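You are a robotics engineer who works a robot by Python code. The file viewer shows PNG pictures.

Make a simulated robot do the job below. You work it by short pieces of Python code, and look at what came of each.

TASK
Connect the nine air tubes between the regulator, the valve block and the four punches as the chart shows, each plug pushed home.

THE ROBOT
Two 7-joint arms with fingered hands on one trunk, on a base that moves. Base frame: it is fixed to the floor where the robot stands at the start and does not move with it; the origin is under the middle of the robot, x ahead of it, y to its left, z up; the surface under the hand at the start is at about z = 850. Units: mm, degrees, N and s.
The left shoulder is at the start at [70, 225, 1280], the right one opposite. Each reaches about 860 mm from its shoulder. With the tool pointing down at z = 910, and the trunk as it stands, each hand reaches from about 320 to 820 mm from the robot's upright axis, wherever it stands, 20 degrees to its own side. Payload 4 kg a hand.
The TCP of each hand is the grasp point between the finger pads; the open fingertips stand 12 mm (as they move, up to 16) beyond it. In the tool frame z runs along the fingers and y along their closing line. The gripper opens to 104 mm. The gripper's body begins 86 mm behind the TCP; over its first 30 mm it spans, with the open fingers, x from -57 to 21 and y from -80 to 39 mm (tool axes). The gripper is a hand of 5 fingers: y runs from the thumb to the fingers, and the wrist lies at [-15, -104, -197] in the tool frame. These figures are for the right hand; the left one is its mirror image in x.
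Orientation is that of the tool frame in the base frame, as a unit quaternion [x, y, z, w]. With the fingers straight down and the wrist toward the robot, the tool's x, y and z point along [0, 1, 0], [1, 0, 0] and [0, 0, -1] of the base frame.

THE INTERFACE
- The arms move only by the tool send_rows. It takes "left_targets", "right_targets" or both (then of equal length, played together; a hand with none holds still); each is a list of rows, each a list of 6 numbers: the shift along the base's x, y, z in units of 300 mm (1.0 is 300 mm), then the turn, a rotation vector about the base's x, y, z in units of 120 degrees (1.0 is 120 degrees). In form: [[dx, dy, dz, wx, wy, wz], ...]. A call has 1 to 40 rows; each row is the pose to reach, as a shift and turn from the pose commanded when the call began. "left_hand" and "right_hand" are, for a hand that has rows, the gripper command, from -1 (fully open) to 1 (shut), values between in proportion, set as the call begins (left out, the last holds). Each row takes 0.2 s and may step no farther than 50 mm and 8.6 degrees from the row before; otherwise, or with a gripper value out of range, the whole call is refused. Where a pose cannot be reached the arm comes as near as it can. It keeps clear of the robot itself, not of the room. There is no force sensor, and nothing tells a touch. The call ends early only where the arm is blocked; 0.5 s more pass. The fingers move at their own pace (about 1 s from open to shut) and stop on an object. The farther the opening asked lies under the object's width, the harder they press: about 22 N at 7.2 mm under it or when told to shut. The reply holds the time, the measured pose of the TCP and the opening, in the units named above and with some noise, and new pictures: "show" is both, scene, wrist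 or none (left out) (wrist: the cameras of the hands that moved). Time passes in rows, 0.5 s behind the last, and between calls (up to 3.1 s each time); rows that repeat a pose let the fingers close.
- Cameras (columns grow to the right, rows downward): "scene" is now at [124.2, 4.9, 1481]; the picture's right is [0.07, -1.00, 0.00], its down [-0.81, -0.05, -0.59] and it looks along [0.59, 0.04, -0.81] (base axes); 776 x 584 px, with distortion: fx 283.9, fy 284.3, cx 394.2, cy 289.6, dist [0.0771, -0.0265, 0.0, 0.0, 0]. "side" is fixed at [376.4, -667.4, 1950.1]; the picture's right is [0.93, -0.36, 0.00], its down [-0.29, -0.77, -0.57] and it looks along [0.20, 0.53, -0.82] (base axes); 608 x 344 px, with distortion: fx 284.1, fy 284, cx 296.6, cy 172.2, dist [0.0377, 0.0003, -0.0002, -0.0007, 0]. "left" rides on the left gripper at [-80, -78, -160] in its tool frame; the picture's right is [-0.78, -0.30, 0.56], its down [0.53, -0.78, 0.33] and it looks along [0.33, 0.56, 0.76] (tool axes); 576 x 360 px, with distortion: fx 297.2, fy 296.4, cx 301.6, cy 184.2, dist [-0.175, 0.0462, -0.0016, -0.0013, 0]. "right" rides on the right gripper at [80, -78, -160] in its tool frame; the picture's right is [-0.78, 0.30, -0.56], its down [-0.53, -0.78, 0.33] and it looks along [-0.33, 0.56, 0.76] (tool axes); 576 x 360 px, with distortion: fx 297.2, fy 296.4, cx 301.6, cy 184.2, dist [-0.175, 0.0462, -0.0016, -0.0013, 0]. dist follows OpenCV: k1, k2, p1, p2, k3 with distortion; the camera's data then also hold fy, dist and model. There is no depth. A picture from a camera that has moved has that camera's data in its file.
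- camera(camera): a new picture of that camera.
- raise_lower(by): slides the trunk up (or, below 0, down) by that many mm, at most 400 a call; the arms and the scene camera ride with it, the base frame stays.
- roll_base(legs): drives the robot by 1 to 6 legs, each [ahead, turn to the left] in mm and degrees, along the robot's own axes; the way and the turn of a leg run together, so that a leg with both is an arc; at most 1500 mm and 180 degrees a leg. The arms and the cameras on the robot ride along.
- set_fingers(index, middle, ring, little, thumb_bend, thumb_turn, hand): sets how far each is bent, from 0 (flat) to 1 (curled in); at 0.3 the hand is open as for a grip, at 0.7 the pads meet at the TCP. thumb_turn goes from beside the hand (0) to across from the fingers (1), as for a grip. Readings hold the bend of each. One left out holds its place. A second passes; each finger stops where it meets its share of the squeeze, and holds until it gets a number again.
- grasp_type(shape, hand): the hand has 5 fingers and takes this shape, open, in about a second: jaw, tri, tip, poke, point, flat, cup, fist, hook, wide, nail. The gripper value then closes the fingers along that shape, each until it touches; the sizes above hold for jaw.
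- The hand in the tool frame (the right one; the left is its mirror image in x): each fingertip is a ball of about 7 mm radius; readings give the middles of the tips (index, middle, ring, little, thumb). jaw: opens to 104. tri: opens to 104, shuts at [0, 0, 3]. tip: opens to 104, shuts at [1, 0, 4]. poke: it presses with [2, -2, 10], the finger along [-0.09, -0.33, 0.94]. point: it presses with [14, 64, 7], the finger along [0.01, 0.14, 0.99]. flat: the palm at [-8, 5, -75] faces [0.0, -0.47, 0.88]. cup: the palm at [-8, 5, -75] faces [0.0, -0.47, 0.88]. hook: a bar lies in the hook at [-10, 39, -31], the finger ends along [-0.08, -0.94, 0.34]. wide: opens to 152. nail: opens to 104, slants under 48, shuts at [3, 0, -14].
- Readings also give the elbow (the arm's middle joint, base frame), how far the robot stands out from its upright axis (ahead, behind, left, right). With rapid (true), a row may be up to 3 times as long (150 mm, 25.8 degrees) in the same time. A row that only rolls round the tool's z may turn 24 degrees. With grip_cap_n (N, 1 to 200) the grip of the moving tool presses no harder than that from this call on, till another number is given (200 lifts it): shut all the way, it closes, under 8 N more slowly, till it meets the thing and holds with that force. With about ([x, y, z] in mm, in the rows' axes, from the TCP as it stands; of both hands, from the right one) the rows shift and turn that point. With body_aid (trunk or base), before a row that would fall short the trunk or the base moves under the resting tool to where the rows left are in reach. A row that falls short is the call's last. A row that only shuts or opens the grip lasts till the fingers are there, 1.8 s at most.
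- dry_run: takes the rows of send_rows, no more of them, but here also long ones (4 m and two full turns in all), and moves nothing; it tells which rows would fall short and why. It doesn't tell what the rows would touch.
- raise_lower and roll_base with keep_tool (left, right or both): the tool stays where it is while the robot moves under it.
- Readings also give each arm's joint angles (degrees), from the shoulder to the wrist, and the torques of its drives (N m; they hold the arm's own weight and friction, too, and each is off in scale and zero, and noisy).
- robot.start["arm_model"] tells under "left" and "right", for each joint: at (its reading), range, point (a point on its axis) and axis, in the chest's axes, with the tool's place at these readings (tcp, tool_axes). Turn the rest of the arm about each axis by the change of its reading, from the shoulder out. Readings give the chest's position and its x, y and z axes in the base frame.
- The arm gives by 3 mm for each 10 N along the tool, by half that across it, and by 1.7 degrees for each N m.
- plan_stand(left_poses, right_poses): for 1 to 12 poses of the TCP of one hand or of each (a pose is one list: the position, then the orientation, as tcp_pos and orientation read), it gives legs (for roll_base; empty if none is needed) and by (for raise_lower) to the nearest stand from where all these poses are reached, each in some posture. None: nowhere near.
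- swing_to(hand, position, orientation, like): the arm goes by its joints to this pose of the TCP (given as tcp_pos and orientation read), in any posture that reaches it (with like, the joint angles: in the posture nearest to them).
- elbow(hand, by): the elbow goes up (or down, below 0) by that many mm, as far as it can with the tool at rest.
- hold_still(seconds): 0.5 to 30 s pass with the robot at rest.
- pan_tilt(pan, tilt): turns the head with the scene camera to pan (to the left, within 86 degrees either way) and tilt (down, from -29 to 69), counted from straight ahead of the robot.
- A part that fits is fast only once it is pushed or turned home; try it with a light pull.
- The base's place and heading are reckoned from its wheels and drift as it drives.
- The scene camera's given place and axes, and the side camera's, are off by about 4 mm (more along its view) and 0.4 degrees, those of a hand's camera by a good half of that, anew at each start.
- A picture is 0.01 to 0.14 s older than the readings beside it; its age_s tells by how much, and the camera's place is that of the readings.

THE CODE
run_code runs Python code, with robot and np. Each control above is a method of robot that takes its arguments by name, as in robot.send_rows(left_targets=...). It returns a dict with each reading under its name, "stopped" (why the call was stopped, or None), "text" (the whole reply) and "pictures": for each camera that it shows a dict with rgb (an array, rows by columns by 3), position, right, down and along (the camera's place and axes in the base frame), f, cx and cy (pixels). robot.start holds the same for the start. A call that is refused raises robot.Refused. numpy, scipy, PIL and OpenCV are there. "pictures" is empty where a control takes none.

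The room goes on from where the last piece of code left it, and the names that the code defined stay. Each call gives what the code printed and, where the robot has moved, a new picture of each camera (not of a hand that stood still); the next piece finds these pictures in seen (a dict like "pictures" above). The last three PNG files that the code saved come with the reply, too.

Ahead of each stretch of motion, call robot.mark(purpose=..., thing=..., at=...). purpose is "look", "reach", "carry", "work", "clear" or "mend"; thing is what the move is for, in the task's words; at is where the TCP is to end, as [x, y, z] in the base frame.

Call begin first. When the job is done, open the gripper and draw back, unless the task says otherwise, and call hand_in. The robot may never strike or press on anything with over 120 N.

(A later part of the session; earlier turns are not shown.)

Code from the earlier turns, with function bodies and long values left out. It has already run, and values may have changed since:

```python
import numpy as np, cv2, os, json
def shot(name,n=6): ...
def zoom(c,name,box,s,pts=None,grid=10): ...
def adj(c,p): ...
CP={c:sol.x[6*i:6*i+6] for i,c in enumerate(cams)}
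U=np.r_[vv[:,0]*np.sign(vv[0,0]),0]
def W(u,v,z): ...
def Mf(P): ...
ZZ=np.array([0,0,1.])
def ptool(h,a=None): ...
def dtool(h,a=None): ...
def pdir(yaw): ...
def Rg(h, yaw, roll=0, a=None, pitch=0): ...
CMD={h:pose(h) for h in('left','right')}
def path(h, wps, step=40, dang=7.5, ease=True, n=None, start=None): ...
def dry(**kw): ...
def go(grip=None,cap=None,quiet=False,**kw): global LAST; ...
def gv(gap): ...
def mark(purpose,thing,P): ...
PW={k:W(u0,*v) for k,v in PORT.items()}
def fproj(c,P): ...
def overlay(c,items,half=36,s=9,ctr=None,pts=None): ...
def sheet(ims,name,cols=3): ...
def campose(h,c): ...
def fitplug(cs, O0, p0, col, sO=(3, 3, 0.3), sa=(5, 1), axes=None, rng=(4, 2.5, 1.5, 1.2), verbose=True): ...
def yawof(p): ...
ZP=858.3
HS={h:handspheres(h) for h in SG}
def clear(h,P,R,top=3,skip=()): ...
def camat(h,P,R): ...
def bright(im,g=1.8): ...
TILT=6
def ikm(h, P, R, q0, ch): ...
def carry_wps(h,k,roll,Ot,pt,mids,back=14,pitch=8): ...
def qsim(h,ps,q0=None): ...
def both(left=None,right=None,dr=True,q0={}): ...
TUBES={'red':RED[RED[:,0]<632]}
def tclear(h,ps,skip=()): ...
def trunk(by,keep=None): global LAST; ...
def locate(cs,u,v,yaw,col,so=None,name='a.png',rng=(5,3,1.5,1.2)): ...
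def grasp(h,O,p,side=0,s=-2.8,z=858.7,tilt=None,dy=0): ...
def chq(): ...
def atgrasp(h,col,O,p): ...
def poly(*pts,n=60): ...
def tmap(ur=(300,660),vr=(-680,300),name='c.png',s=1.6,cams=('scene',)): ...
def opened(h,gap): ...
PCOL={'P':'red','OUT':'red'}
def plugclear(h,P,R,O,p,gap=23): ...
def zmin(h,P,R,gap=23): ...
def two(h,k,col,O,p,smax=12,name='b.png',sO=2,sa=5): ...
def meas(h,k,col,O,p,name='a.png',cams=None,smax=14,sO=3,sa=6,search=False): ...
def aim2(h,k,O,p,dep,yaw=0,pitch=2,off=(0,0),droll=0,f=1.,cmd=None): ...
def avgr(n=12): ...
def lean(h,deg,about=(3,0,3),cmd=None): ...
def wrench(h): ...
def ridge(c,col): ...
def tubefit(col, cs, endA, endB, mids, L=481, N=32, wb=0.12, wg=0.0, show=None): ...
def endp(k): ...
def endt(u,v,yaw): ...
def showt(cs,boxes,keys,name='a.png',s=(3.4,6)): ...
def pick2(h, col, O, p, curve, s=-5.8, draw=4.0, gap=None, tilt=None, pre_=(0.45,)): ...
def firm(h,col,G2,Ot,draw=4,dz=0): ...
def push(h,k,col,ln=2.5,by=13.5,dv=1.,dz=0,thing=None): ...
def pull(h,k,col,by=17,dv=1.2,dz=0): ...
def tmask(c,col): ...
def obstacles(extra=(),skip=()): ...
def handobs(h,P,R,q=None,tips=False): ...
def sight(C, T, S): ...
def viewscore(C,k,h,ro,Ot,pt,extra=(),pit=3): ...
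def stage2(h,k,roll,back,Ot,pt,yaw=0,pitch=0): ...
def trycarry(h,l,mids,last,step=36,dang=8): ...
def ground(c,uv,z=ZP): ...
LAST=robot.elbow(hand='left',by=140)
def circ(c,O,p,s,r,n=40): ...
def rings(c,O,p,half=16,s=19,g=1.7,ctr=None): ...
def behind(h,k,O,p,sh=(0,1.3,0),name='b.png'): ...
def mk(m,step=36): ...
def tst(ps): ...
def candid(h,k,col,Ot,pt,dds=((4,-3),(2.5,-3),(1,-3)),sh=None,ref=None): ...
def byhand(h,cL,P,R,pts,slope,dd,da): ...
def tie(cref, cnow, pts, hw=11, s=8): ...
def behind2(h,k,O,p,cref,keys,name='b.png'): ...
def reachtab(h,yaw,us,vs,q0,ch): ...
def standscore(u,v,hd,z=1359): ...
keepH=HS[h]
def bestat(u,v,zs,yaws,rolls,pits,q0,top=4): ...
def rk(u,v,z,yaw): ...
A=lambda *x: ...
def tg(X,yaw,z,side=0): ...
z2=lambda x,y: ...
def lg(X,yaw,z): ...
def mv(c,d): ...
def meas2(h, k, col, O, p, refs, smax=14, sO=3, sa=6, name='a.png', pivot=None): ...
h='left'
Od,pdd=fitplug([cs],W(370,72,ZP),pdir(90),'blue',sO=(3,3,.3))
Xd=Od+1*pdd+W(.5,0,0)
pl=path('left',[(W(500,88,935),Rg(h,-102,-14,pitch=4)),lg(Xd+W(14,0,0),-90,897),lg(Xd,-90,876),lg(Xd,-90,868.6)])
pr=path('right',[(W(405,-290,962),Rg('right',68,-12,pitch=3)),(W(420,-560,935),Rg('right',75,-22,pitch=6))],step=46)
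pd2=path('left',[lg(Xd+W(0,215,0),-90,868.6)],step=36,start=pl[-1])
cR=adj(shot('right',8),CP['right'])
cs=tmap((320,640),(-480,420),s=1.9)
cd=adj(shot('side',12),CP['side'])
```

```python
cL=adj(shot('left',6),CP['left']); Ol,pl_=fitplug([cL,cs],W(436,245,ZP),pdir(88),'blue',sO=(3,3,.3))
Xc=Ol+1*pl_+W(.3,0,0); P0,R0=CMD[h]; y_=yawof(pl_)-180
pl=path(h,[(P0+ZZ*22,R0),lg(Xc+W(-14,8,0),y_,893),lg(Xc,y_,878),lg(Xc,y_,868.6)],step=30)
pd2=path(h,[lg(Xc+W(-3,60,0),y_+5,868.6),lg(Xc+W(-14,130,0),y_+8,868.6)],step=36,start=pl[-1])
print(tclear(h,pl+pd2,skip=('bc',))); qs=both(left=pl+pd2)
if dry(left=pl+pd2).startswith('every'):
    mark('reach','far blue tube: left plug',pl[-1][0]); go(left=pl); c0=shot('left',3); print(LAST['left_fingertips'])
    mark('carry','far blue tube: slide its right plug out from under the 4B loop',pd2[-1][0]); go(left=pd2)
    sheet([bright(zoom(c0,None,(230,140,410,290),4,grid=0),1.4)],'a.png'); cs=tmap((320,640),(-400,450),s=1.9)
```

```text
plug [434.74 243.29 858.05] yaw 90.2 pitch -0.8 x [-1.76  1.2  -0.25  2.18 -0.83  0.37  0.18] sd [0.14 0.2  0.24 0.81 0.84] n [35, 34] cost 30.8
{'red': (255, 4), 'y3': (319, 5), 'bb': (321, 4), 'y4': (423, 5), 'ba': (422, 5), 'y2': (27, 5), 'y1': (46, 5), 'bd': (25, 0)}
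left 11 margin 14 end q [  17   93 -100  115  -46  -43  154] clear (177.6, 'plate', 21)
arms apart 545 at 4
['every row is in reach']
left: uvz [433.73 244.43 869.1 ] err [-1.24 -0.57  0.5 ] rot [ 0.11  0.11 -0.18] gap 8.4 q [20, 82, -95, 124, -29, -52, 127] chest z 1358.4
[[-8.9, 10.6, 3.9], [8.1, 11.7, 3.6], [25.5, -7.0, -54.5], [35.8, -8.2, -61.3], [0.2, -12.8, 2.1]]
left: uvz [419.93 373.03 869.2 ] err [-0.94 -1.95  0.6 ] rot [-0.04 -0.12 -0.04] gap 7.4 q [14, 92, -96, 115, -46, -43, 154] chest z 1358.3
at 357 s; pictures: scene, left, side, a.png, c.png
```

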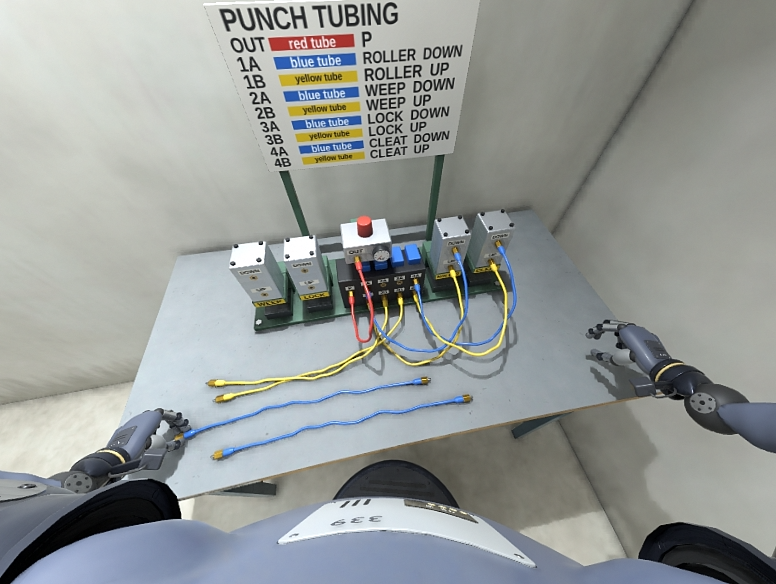

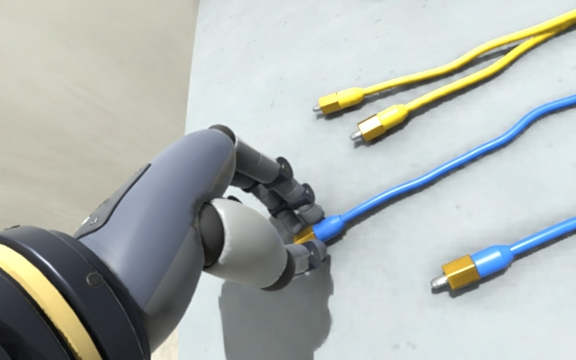

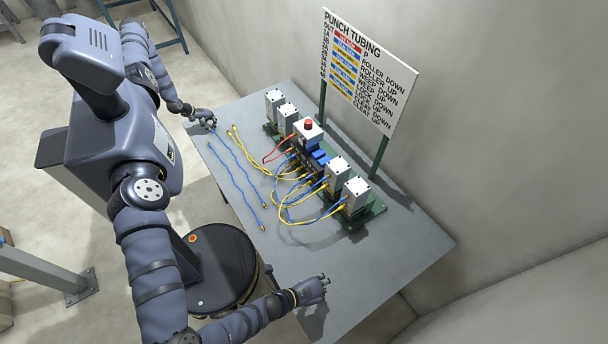

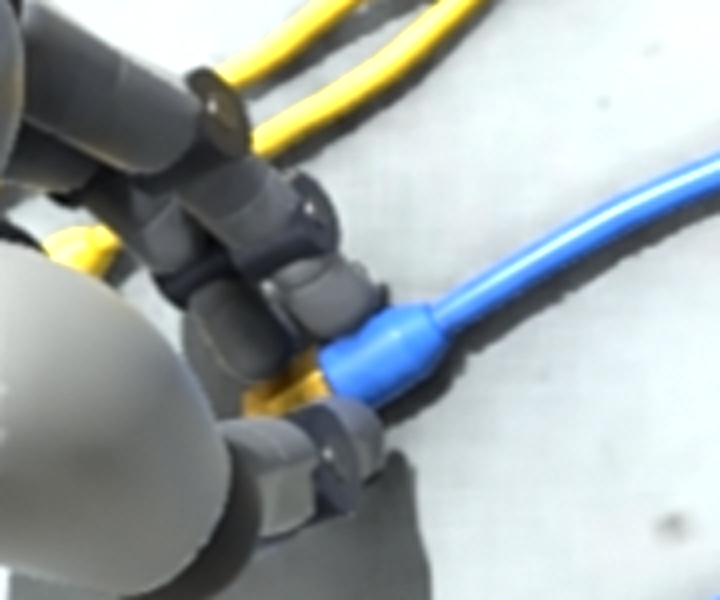

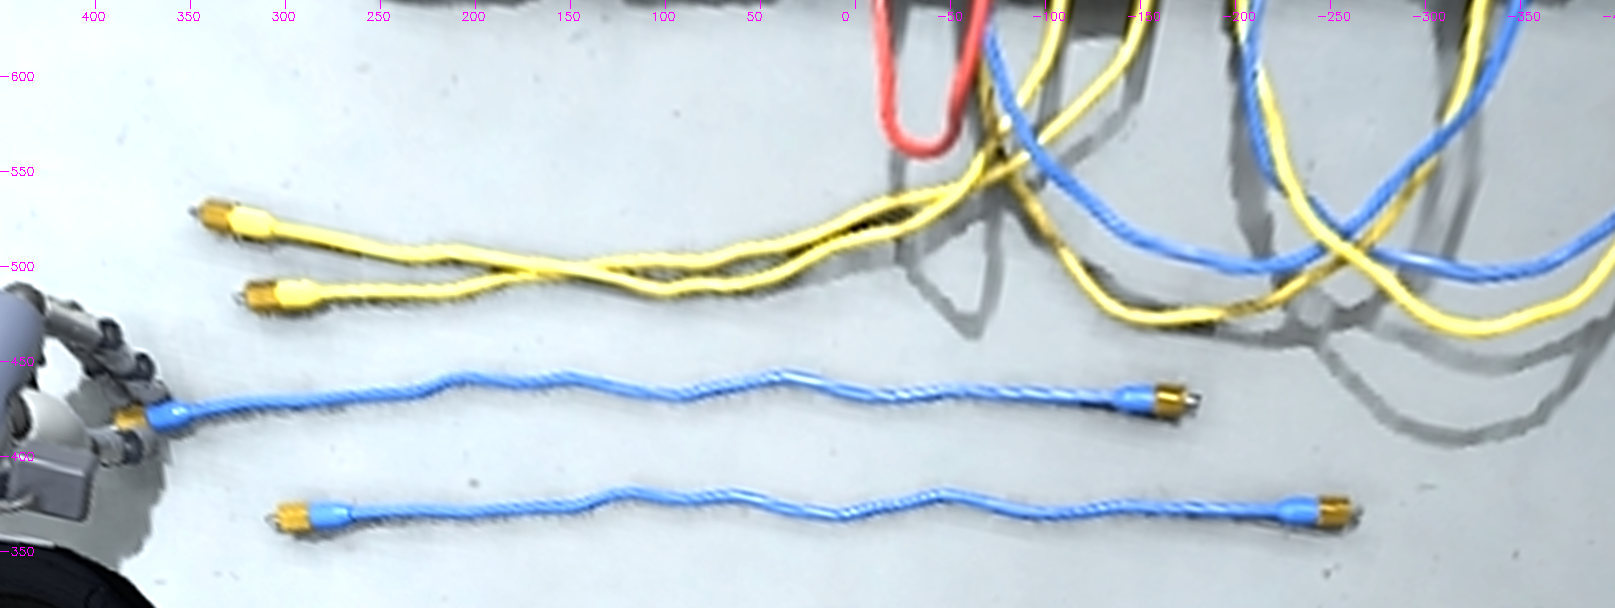

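```python
print(TILT)
O,p=fitplug([cs],W(429,-156,ZP),pdir(-92),'blue',sO=(3,3,.3))
mark('clear','far blue tube: left plug',CMD[h][0]+48*ZZ); trunk(48)
TL=10.5
Hv=grasp(h,O,p,side=-1,s=-4.3,z=887,tilt=TL)
pl=path(h,[(W(425,150,922),Rg(h,-88,-2)),(W(427,-90,915),Rg(h,-90,-1,a=TL)),Hv],step=46)
HS[h]=opened(h,20); print(len(pl),tclear(h,pl,skip=('bc',))); HS[h]=keepH; qs=both(left=pl)
```

```text
6
plug [ 429.35 -156.5   858.3 ] yaw -90.6 pitch -0.1 x [ 0.48  0.37  0.    1.43 -0.08  0.3 ] sd [0.35 0.25 0.3  1.47 0.99] n [35] cost 14.5
chest [90.4, 1.4, 1406.7] stopped None
13 {'red': (40, 9), 'y3': (30, 12), 'bb': (29, 12), 'y4': (69, 12), 'ba': (78, 12), 'y2': (67, 1), 'y1': (69, 7), 'bd': (39, 12)}
left 13 margin 15 end q [ 30  14 -92  99 -10 -86 111] clear (159.8, 'plugB3', 21)
arms apart 236 at 12
['every row is in reach']
at 358 s; pictures: scene, right, left, side
```

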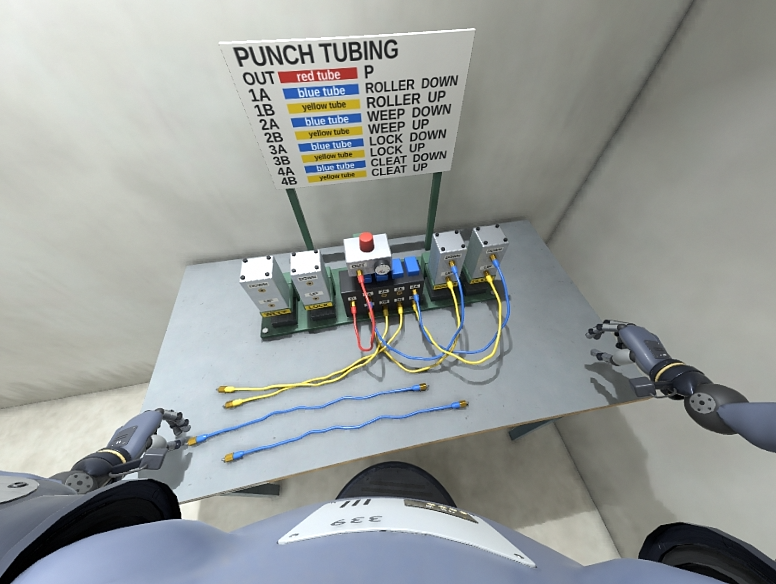

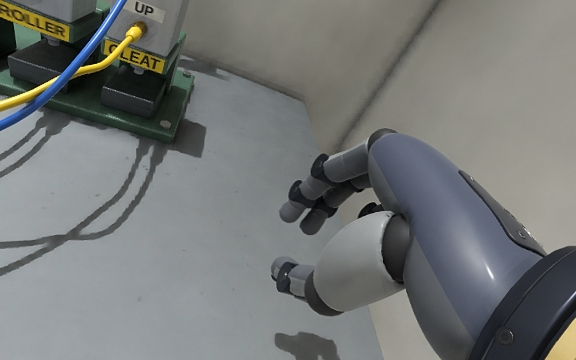

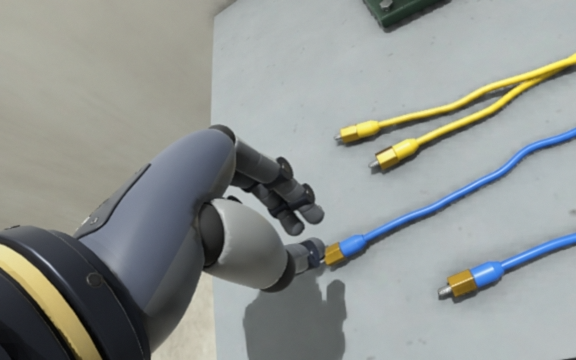

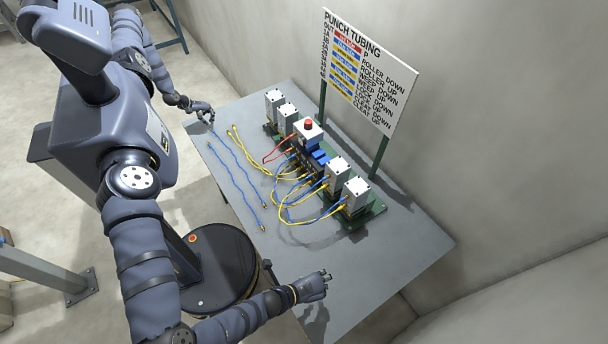

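```python
k='A2'; ro=-4; axT=np.array([ptool(h,TL),[0,1.,0],dtool(h,TL)]); OtE=np.array([4.5,-2,3.5])@axT; ptE=np.array([1,-.06,0])@axT; ptE/=np.linalg.norm(ptE)
mids=[(420,-162,895,-86,-1,1),(455,-165,930,-58,0,3),(510,-150,950,-30,-1,3),(570,-120,954,-10,-3,3)]
wr=carry_wps(h,k,ro,OtE,ptE,mids,back=17,pitch=3); fin=lean(h,3,(9,0,4),stage2(h,k,ro,-18,OtE,ptE,pitch=1))
print(dry(left=pl[::2]+[Hv,grasp(h,O,p,side=-10,s=-4.3,z=861.2,tilt=TL)]+wr+[fin])[:330])
pr_=path(h,wr,start=Hv); print(tclear(h,pr_+[(fin[0]-8*U,fin[1])],skip=('bc',)),clear(h,fin[0]-8*U,fin[1],top=5),[clear(h,*q,top=1)[0][:2] for q in pr_[-4:]])
mark('reach','blue tube: right plug of the far tube',Hv[0]); go(left=pl,grip=gv(20)); print(LAST['left_fingertips'])
O,p=atgrasp(h,'blue',O,p)
```

```text
left hand would fall short: row 13 (row 13: joint 6, 7 at its end (1 is at the shoulder); short by 10.0 mm and 4.0 degrees; another posture of the arm reaches the last pose; with body_aid the robot looks for a place from which the rows are in reach)
left fingertips at the last pose, as now bent (base frame): [[668.0, 56.0, 955.0
{'red': (2, 14), 'y3': (38, 0), 'bb': (16, 14), 'y4': (55, 8), 'ba': (52, 12), 'y2': (49, 12), 'y1': (42, 13), 'bd': (42, 0)} [(5.6, 'gauge', 13), (5.7, 'plugA1', 23), (6.9, 'block', 24), (22.9, 'reg', 33), (29.3, 'sol', 32)] [(75.3, 'plugA1'), (48.1, 'plugA1'), (18.4, 'plugA1'), (8.5, 'plugA1')]
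left: uvz [ 426.56 -151.22  889.2 ] err [-1.78 -0.06  2.2 ] rot [ 0.04  0.07 -0.  ] gap 20.4 q [29, 14, -91, 99, -10, -86, 110] chest z 1407.5
[[-8.2, 17.0, 3.9], [9.3, 16.7, 4.0], [25.5, -7.0, -54.5], [35.8, -8.2, -61.3], [0.6, -17.0, 2.3]]
plug [ 430.74 -154.29  858.33] yaw -89.1 in hand [ 0.69  5.21 30.21] [1.37 4.34] tips z [np.float64(886.2), np.float64(883.0), np.float64(885.7)]
at 361 s; pictures: scene, left, side, a.png
```

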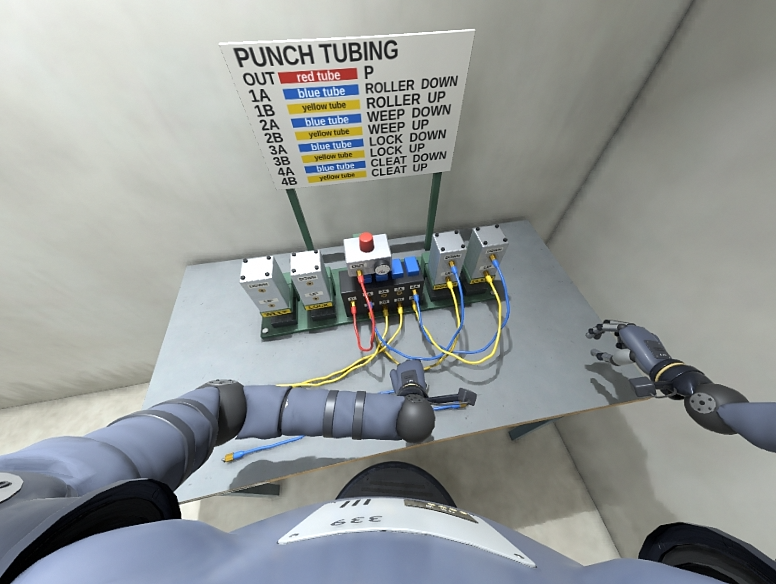

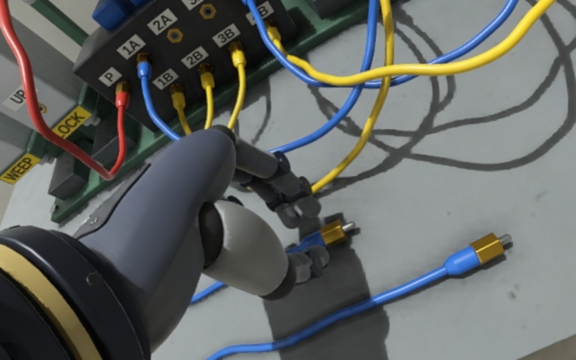

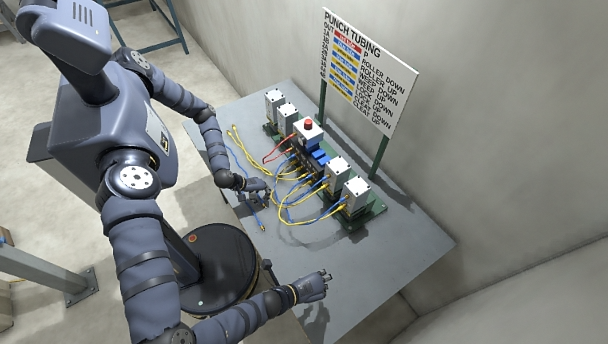

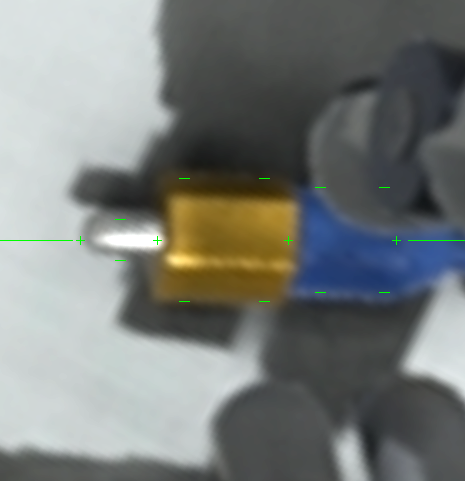

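```python
Gp=grasp(h,O,p,side=-10,s=-4.3,z=861.2,tilt=TL)
for m3,m4,pit in(((510,-150,940,-42,2,0),(575,-124,948,-18,0,0),2),((510,-150,935,-48,2,0),(580,-122,945,-20,0,0),1),((515,-150,935,-48,4,0),(585,-120,948,-16,2,-2),0)):
    mids=[(420,-162,895,-86,-1,1),(455,-165,922,-66,0,2),m3,m4]
    wr=carry_wps(h,k,ro,OtE,ptE,mids,back=16,pitch=pit); pr_=path(h,wr,start=Gp,dang=6.5)
    ent=stage2(h,k,ro,-8.5,OtE,ptE,pitch=1); fin=lean(h,3,(9,0,4),stage2(h,k,ro,-20,OtE,ptE,pitch=1))
    qs_,ms=qsim(h,[Gp]+pr_+[ent,fin]); print([round(m) for m in ms]); print(dry(left=[Gp]+pr_+[ent,fin])[:200].split('\n')[0]); print(tclear(h,pr_,skip=('bc','bd')),min(clear(h,*q)[0] for q in pr_))
```

```text
[32, 27, 21, 17, 15, 15, 14, 12, 9, 7, 5, 3, 1, 0, 0, 0, 0, 6, 6]
every row is in reach
{'red': (4, 15), 'y3': (36, 0), 'bb': (18, 15), 'y4': (53, 8), 'ba': (49, 10), 'y2': (47, 13), 'y1': (43, 15)} (8.6, 'plugA1', 22)
[32, 27, 21, 17, 15, 15, 14, 12, 10, 8, 6, 4, 2, 0, 0, 0, 0, 6, 6]
every row is in reach
{'red': (4, 15), 'y3': (36, 0), 'bb': (19, 15), 'y4': (53, 7), 'ba': (48, 9), 'y2': (45, 12), 'y1': (44, 14)} (9.0, 'plugA1', 22)
[32, 27, 20, 17, 15, 15, 14, 13, 10, 8, 5, 3, 1, 0, 0, 0, 0, 5, 6]
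every row is in reach
{'red': (4, 15), 'y3': (36, 0), 'bb': (19, 15), 'y4': (52, 7), 'ba': (48, 8), 'y2': (48, 12), 'y1': (45, 15)} (9.4, 'plugA1', 22)
at 361 s; pictures: scene, side
```

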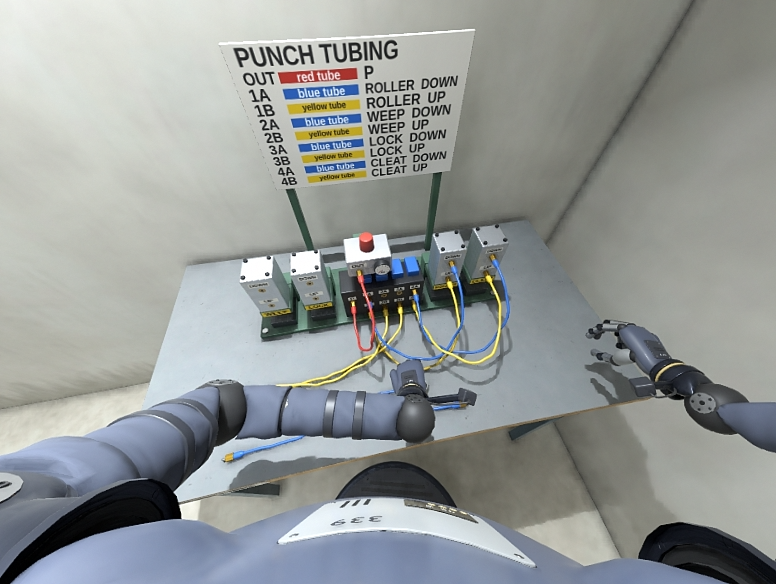

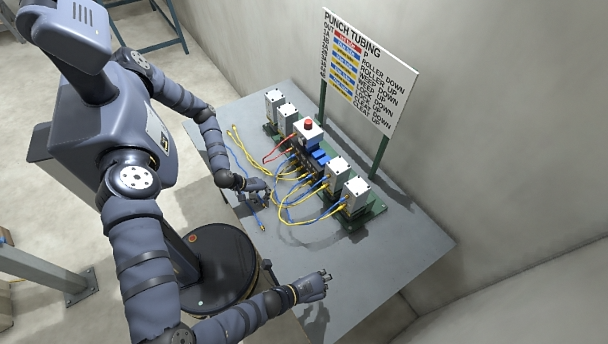

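```python
def marg(ch,k,ro,iy,ex=0):
    ptx=np.array([1,np.tan(np.radians(iy)),0])@axT; ptx/=np.linalg.norm(ptx); out=[]
    for back,ln in((16,0),(-4,1),(-18,3)):
        a=lean(h,ln+ex,(9,0,4),stage2(h,k,ro,back,OtE,ptx,pitch=1)); q,e,m=ikm(h,*a,[55,-5,-83,45,35,-104,164],ch); out.append(round(m if e<1.5 else -e))
    return out
for dh in(0,3,6):
  for z in(1407,1440):
    ch=chq(); ch[2]=z; ch[3]+=dh; print(dh,z,[(ro_,iy,marg(ch,'A2',ro_,iy)) for ro_ in(-4,2) for iy in(0,-5,-10)])
```

```text
0 1407 [(-4, 0, [4, 7, 9]), (-4, -5, [3, 7, 6]), (-4, -10, [3, 5, 2]), (2, 0, [4, 7, 9]), (2, -5, [2, 6, 8]), (2, -10, [1, 5, 7])]
0 1440 [(-4, 0, [8, 6, 4]), (-4, -5, [6, 2, -3]), (-4, -10, [2, -5, -9]), (2, 0, [9, 12, 11]), (2, -5, [8, 10, 8]), (2, -10, [7, 7, 5])]
3 1407 [(-4, 0, [7, 5, 3]), (-4, -5, [4, 1, -2]), (-4, -10, [1, -5, -9]), (2, 0, [6, 10, 10]), (2, -5, [5, 8, 7]), (2, -10, [5, 6, 4])]
3 1440 [(-4, 0, [3, -3, -6]), (-4, -5, [-2, -9, -13]), (-4, -10, [-8, -15, -20]), (2, 0, [9, 7, 6]), (2, -5, [7, 4, 2]), (2, -10, [4, 0, -4])]
6 1407 [(-4, 0, [1, -4, -7]), (-4, -5, [-4, -10, -14]), (-4, -10, [-10, -17, -21]), (2, 0, [8, 6, 4]), (2, -5, [5, 3, 1]), (2, -10, [3, 0, -5])]
6 1440 [(-4, 0, [-7, -14, -18]), (-4, -5, [-14, -21, -25]), (-4, -10, [-20, -27, -31]), (2, 0, [4, 1, -2]), (2, -5, [1, -5, -9]), (2, -10, [-3, -11, -16])]
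at 361 s; pictures: none, as the robot has not moved
```

```python
O=O-.7*p
mark('reach','blue tube: right plug of the far tube',grasp(h,O,p,side=-7,s=-4.3,z=861.4,tilt=TL)[0])
G2,Ot,pt=pick2(h,'blue',O,p,[(-.5,869),(-4,864.5),(-7,861.4)],s=-4.3,draw=3.5,tilt=TL)
print('in tilted axes',axT@Ot,np.degrees(np.arcsin(axT@pt)))
```

```text
left: uvz [ 422.57 -147.55  864.  ] err [-1.01  0.83  2.6 ] rot [ 0.08 -0.06 -0.15] gap 20.1 q [28, 14, -93, 95, -12, -84, 113] chest z 1407.1
left: uvz [ 418.54 -147.25  864.1 ] err [-1.54  1.18  2.76] rot [ 0.16  0.01 -0.15] gap 9.6 q [28, 14, -93, 95, -12, -84, 113] chest z 1407.1
[0.67, 0.67, 0.96, 0.98, 0.66, 1.0] [[-7.7, 9.2, 4.1], [9.4, 11.4, 3.8], [25.6, -6.5, -56.5], [35.7, -7.8, -64.0], [-0.3, -11.9, 3.9]]
plug [ 417.   -152.14  859.46] yaw -94.3 pitch -0.2 x [-0.08 -0.7   0.01 -5.07 -0.01  0.01] sd [2.98 0.43 0.5  0.86 1.  ] n [18] cost 16.2
left in hand (p,y,d): joint [ 3.22 -0.7   3.51] dir deg [-5.05  4.47] | index [8.09 9.2  3.27] middle [-8.95 11.4   4.76] thumb [  0.71 -11.9    3.85]
in tilted axes [ 3.49 -0.7   3.24] [84.95 -5.05 -0.01]
at 364 s; pictures: scene, left, side, a.png
```

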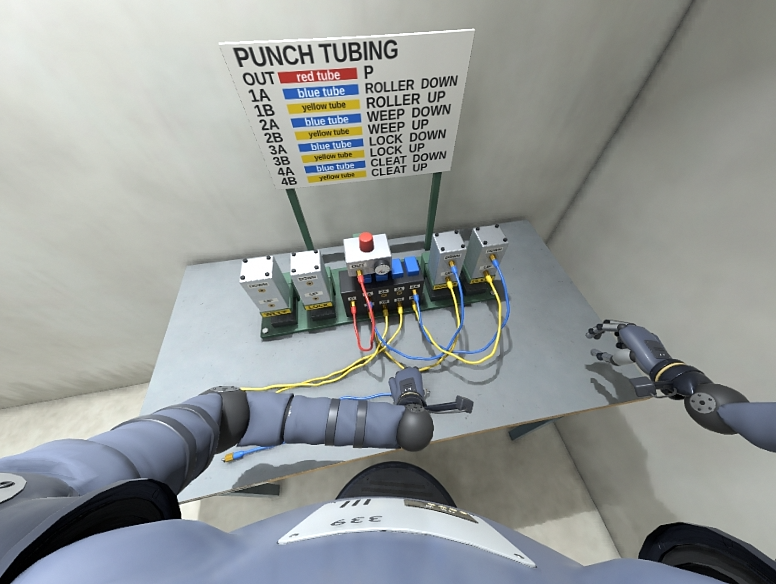

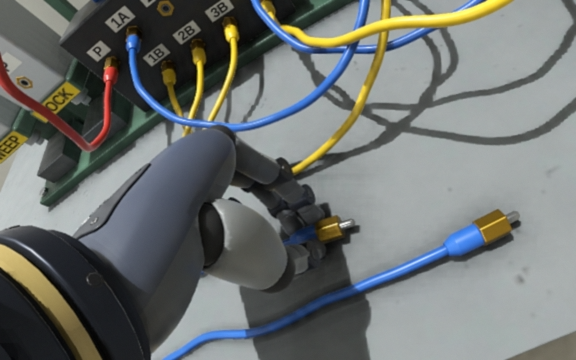

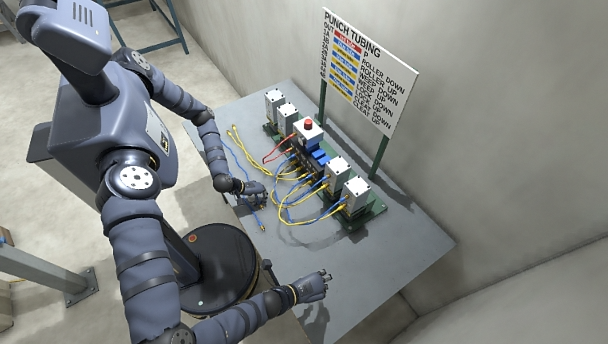

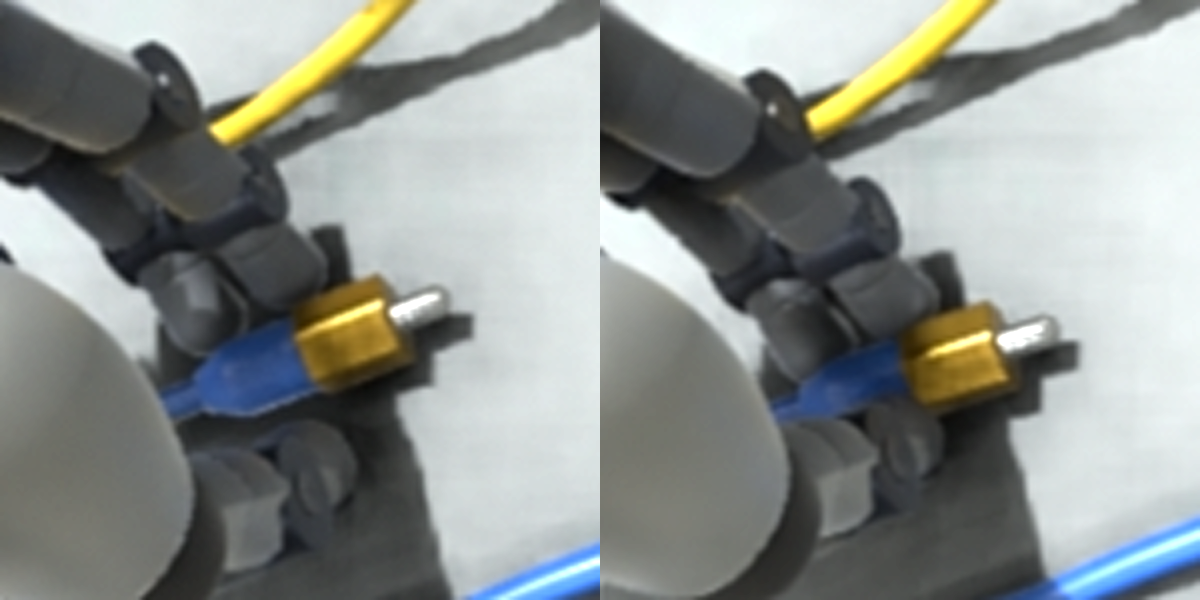

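```python
cr=shot(h,8); cL=adj(cr,CP[h]); P,R=campose(h,cr); ims=[]
for op in(3.5,6,8.5):
    Oq,pq=fitplug([cL],P+R@(np.array([op,-1,4.8])@axT),R@pt,'blue',sO=(3,3,.3),sa=(8,1),axes=axT@R.T,verbose=True); print(op,axT@R.T@(Oq-P),np.degrees(np.arcsin(axT@R.T@pq))[1:])
    ims.append(np.ascontiguousarray(bright(overlay(cL,[(Oq,pq)],half=50,s=6),1.7)))
sheet(ims,'a.png',3)
```

```text
plug [ 417.45 -154.78  857.85] yaw -95.3 pitch -1.0 x [ 2.63  0.69  0.05 -1.05  0.84  0.  ] sd [0.14 0.17 0.3  0.71 0.86] n [29] cost 26.5
3.5 [ 6.13 -0.31  4.85] [-6.1   0.83]
plug [ 417.45 -154.78  857.86] yaw -95.5 pitch -1.0 x [ 0.13  0.69  0.04 -1.19  0.78 -0.01] sd [0.14 0.17 0.3  0.71 0.86] n [29] cost 25.7
6 [ 6.13 -0.31  4.84] [-6.24  0.77]
plug [ 417.44 -154.79  857.86] yaw -95.5 pitch -1.0 x [-2.36  0.68  0.04 -1.25  0.77 -0.01] sd [0.14 0.17 0.3  0.72 0.86] n [29] cost 26.6
8.5 [ 6.14 -0.32  4.84] [-6.29  0.75]
at 364 s; pictures: a.png
```

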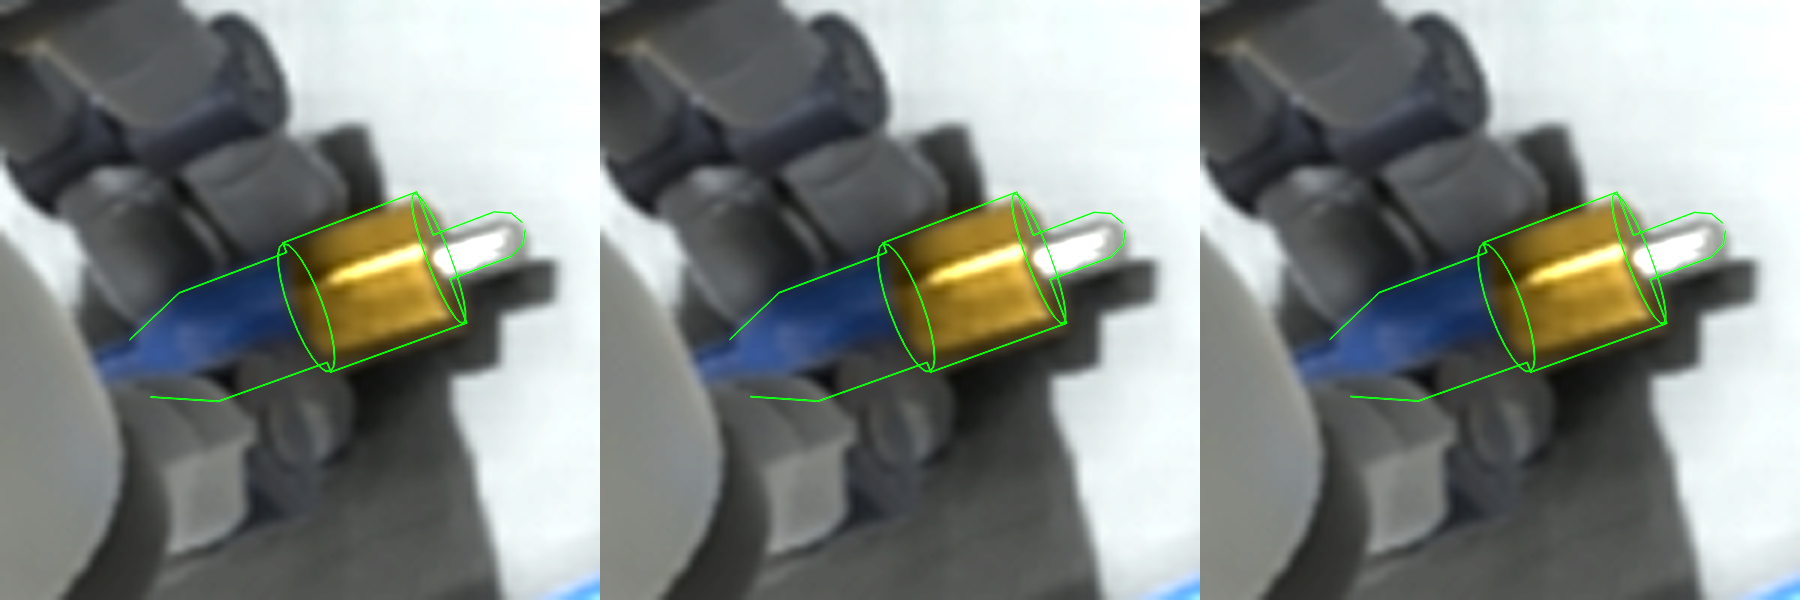

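```python
O=Oq.copy(); O[2]=ZP; p=pdir(-92.5)
mark('reach','blue tube: right plug of the far tube',grasp(h,O,p,side=-6,s=-3.0,z=861.0,tilt=TL)[0])
Gs=[grasp(h,O,p,side=a,s=-2.9,z=z,tilt=TL) for a,z in((-1.5,861.4),(-5.5,861.0))]
go(left=Gs,grip=gv(19)); G=Gs[-1]; G2=(G[0]-3.5*G[1][:,1],G[1]); go(left=[G2]*2,grip=1); print(LAST['left_fingertips'])
cr=shot(h,8); cL=adj(cr,CP[h]); P,R=campose(h,cr); ims=[]
for op in(2,5):
    Oq,pq=fitplug([cL],P+R@(np.array([op,-1,4.5])@axT),R@pt,'blue',sO=(3,3,.3),sa=(8,1),axes=axT@R.T,verbose=True); print(op,axT@R.T@(Oq-P),np.degrees(np.arcsin(axT@R.T@pq))[1:])
    ims.append(np.ascontiguousarray(bright(overlay(cL,[(Oq,pq)],half=50,s=6),1.7)))
sheet(ims,'a.png',3); Ot=R.T@(Oq-P); pt=R.T@pq
```

```text
left: uvz [ 412.45 -149.26  862.9 ] err [0.4  1.37 1.9 ] rot [-0.04 -0.17  0.06] gap 15.9 q [28, 14, -94, 96, -13, -82, 111] chest z 1407.1
left: uvz [ 406.65 -151.33  863.6 ] err [-1.91 -0.85  2.66] rot [0.07 0.06 0.04] gap 10.0 q [27, 14, -94, 96, -13, -83, 112] chest z 1407.1
[[-9.3, 10.1, 4.2], [9.2, 10.9, 3.0], [25.2, -7.1, -56.5], [36.0, -8.0, -62.8], [0.7, -11.7, 2.0]]
plug [ 406.01 -156.07  857.47] yaw -96.5 pitch -0.7 x [3.07 0.55 0.04 1.03 0.53 0.06] sd [0.14 0.18 0.3  0.78 0.85] n [29] cost 28.2
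2 [ 5.07 -0.45  4.54] [-4.03  0.52]
plug [ 406.01 -156.1   857.48] yaw -96.6 pitch -0.7 x [0.1  0.54 0.03 0.92 0.52 0.05] sd [0.14 0.18 0.3  0.78 0.85] n [29] cost 27.7
5 [ 5.1  -0.46  4.53] [-4.13  0.51]
at 365 s; pictures: scene, left, side, a.png
```

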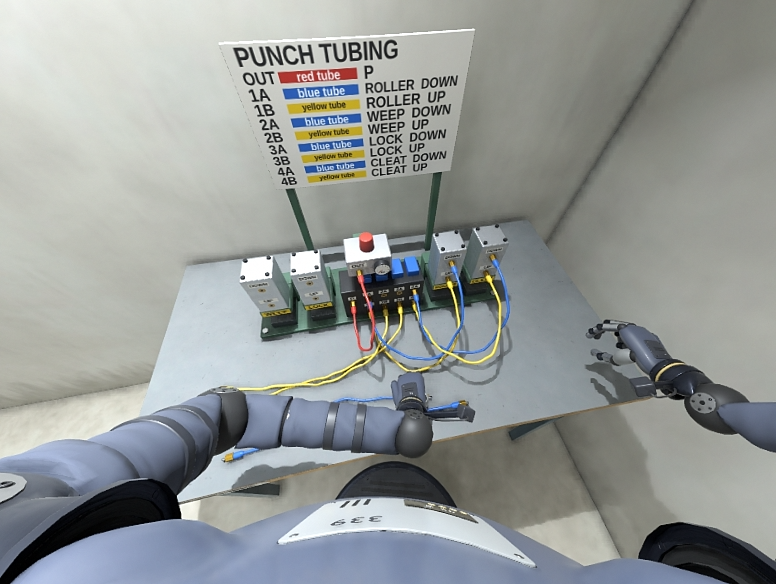

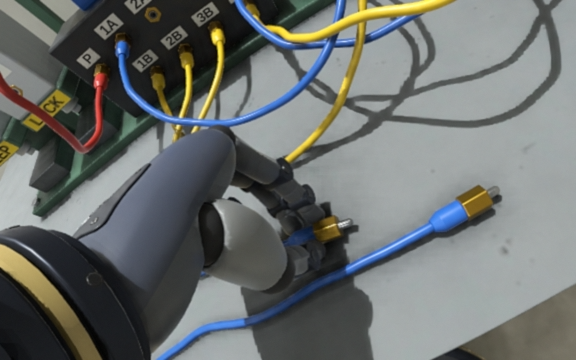

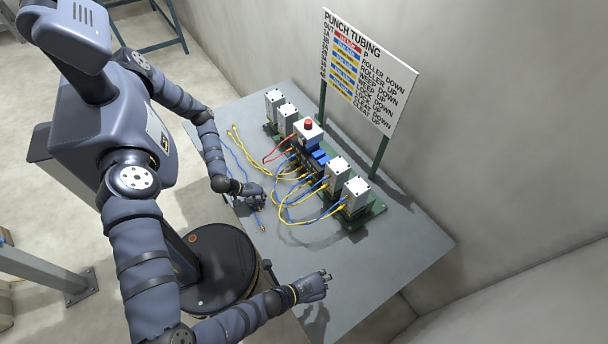

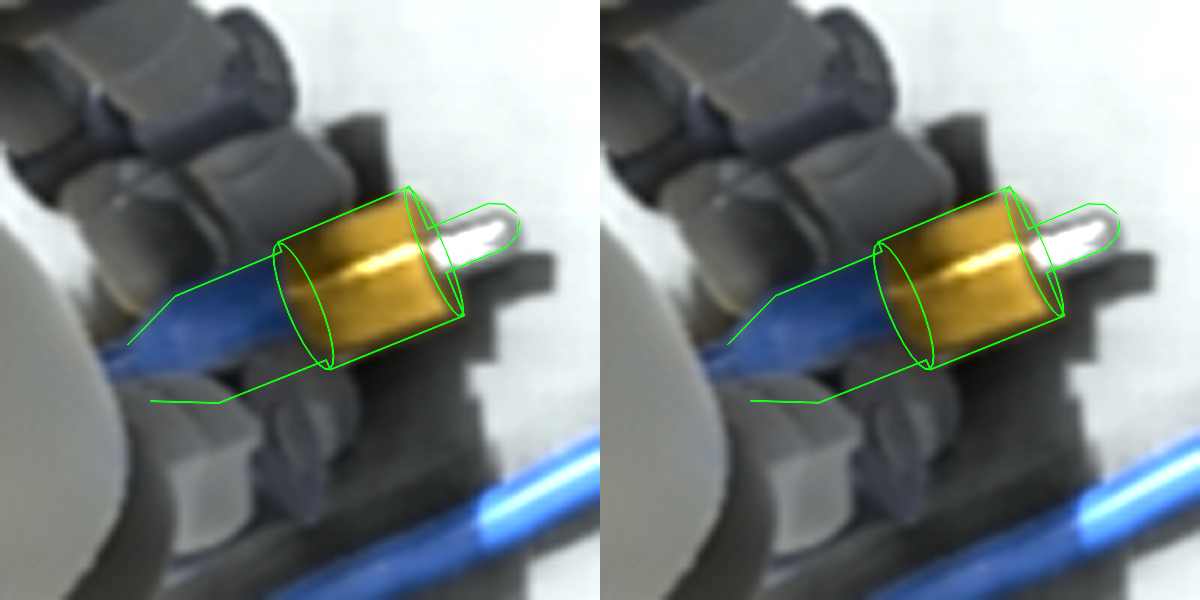

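```python
P0,R0=CMD[h]; pw=R0@axT[0]; yw=R0[:,1]
Gs=[(P0+1.5*pw+2.5*yw,R0),(P0+3.2*pw+.5*yw,R0)]
mark('reach','blue tube: right plug of the far tube',Gs[-1][0])
go(left=Gs,grip=gv(19),quiet=True); G2=(Gs[-1][0]-2.5*yw,R0); go(left=[G2]*2,grip=1); print(LAST['left_fingertips'])
cr=shot(h,8); cL=adj(cr,CP[h]); P,R=campose(h,cr); ims=[]
for op in(1,4):
    Oq,pq=fitplug([cL],P+R@(np.array([op,-1,4.5])@axT),R@pt,'blue',sO=(3,3,.3),sa=(8,1),axes=axT@R.T,verbose=True); print(op,axT@R.T@(Oq-P),np.degrees(np.arcsin(axT@R.T@pq))[1:])
    ims.append(np.ascontiguousarray(bright(overlay(cL,[(Oq,pq)],half=50,s=6),1.7)))
sheet(ims,'a.png',3); Ot=R.T@(Oq-P); pt=R.T@pq
```

```text
left: uvz [ 406.02 -154.57  862.7 ] err [-0.4  -0.99  1.8 ] rot [-0.02 -0.03 -0.12] gap 13.3 q [27, 14, -94, 96, -13, -83, 111] chest z 1407.1
[[-7.7, 12.4, 4.6], [8.9, 11.8, 2.5], [24.7, -7.6, -57.6], [36.1, -8.4, -64.8], [0.0, -11.5, 1.2]]
plug [ 406.1  -158.84  855.7 ] yaw -93.0 pitch -1.0 x [ 2.97  2.69  0.02  3.58  0.42 -0.04] sd [0.13 0.17 0.3  0.84 0.8 ] n [29] cost 29.9
1 [3.97 1.69 4.52] [-0.55  0.93]
plug [ 406.11 -158.84  855.71] yaw -93.1 pitch -1.0 x [-0.03  2.69  0.02  3.54  0.44 -0.05] sd [0.13 0.17 0.3  0.85 0.8 ] n [29] cost 29.4
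4 [3.97 1.69 4.52] [-0.59  0.96]
at 367 s; pictures: scene, left, side, a.png
```

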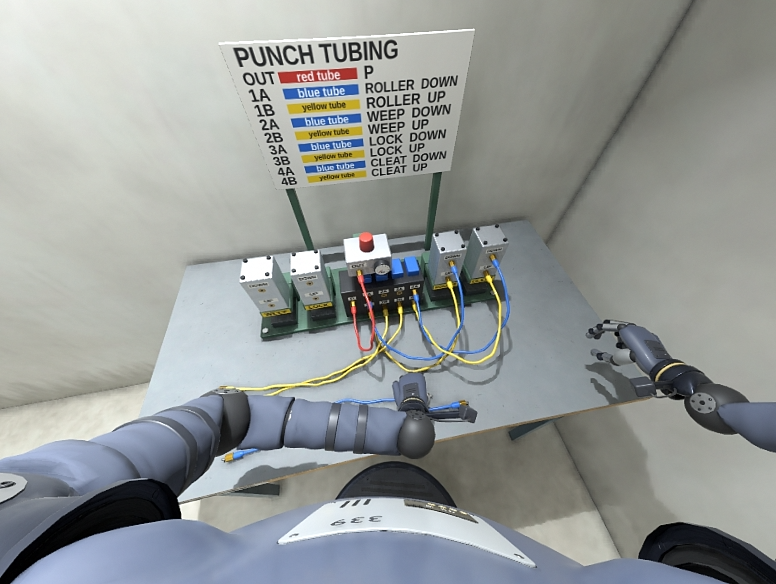

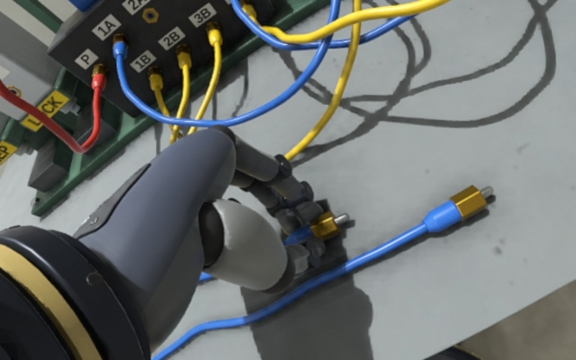

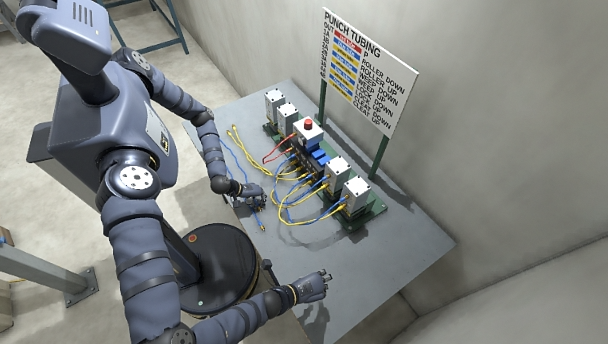

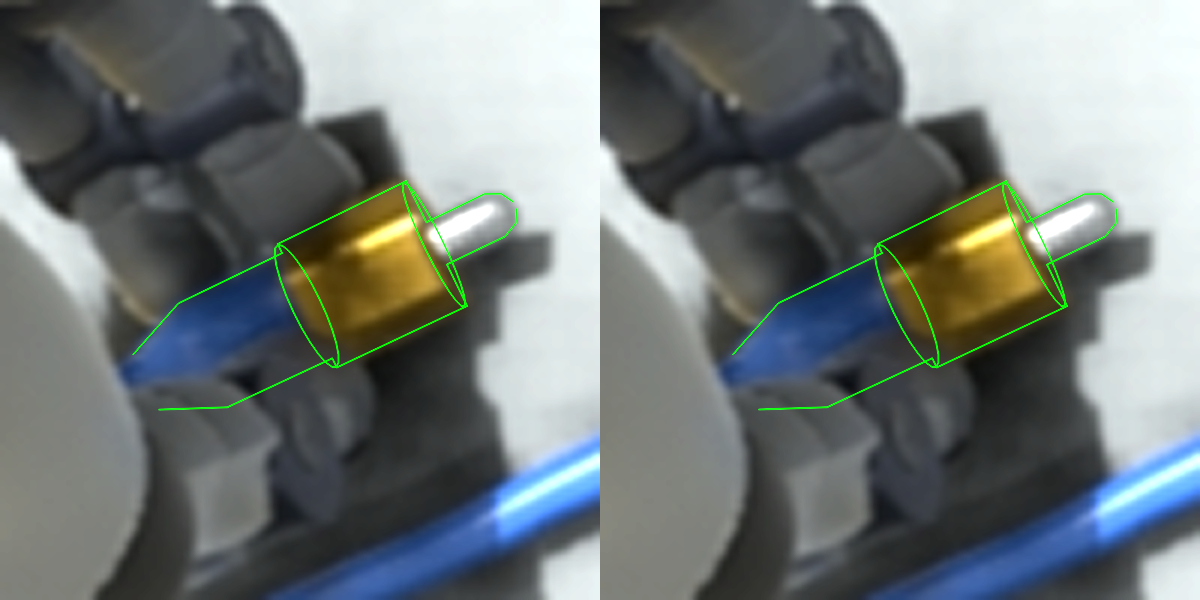

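```python
Ot=np.array([4.9,.7,2.5])@axT; PCOL['A2']='blue'; PCOL['A3']='blue'
mark('carry','blue tube: 2A',CMD[h][0]+26*ZZ); trunk(26); print(LAST['left_fingertips'])
cr=shot(h,6); cL=adj(cr,CP[h]); P,R=campose(h,cr)
Oq,pq=fitplug([cL],P+R@Ot,R@pt,'blue',sO=(3,3,.3),sa=(8,1),axes=axT@R.T,verbose=True); print(axT@R.T@(Oq-P),np.degrees(np.arcsin(axT@R.T@pq))[1:]); Ot=R.T@(Oq-P); pt=R.T@pq
sheet([np.ascontiguousarray(bright(overlay(cL,[(Oq,pq)],half=50,s=6),1.5))],'a.png')
ro=1
mids=[(425,-172,908,-82,0,1),(465,-168,928,-64,1,1),(515,-148,940,-44,2,0),(578,-122,948,-18,1,0)]
wl=carry_wps(h,k,ro,Ot,pt,mids,back=16,pitch=1.5); pl=path(h,wl,dang=6.5)
Pv,Rv=W(395,-262,905),Rg('right',92,-27,pitch=8)
pr=path('right',[(W(392,-430,945),Rg('right',82,-26,pitch=8)),(W(385,-330,915),Rg('right',88,-27,pitch=8)),(Pv,Rv)],n=len(pl)-3); pr=[CMD['right']]*3+pr
qs=both(left=pl,right=pr); print(tclear(h,pl,skip=('bc',)),tclear('right',pr)); cvw=camat('right',Pv,Rv); print(Mf(cvw['position']),fproj(cvw,np.array([PW['A2'],PW['A3'],PW['P']])),viewscore(Mf(cvw['position']),'A2','left',ro,Ot,pt))
ent=stage2(h,k,ro,-8.5,Ot,pt,pitch=1); fin=lean(h,3,(9,0,4),stage2(h,k,ro,-20,Ot,pt,pitch=1)); print(dry(left=pl+[ent,fin])[:150].split('\n')[0],[round(m) for m in qsim(h,pl+[ent,fin])[1]],clear(h,fin[0]-10*U,fin[1]))
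```

```text
chest [89.6, -1.1, 1431.2] stopped None
[[-7.0, 11.8, 4.0], [10.4, 10.9, 2.9], [24.4, -7.5, -63.8], [36.3, -7.0, -69.2], [0.0, -11.5, 1.2]]
plug [ 405.39 -158.54  884.38] yaw -92.1 pitch -2.3 x [-0.71 -0.54  0.08  0.91  1.31 -0.19] sd [0.16 0.17 0.3  0.73 0.87] n [28] cost 26.9
[4.19 0.16 2.58] [0.32 2.26]
left 16 margin 4 end q [  44   -7  -63   51    8 -109  157] clear (7.2, 'plugA1', 22)
right 16 margin 6 end q [-13  46 -48 103 -77 -22 123] clear (212.4, 'plugRU', 21)
arms apart 187 at 12
['every row is in reach']
{'red': (1, 15), 'y3': (44, 2), 'bb': (16, 15), 'y4': (54, 4), 'ba': (49, 9), 'y2': (47, 12), 'y1': (42, 14), 'bd': (37, 0)} {'red': (224, 15), 'y3': (67, 15), 'bb': (70, 15), 'y4': (23, 14), 'ba': (55, 14), 'y2': (208, 15), 'y1': (227, 15), 'bc': (51, 15), 'bd': (32, 14)}
[ 246.25 -220.46 1025.09] [[227.86  35.68]
 [257.09  49.4 ]
 [168.33  16.97]] 12.285153187229442
every row is in reach [30, 27, 24, 20, 17, 15, 14, 14, 12, 10, 8, 7, 5, 4, 5, 6, 10, 11] [(4.2, 'plugA1', 23), (5.5, 'block', 24), (9.7, 'gauge', 13)]
at 368 s; pictures: scene, right, left, side, a.png
```

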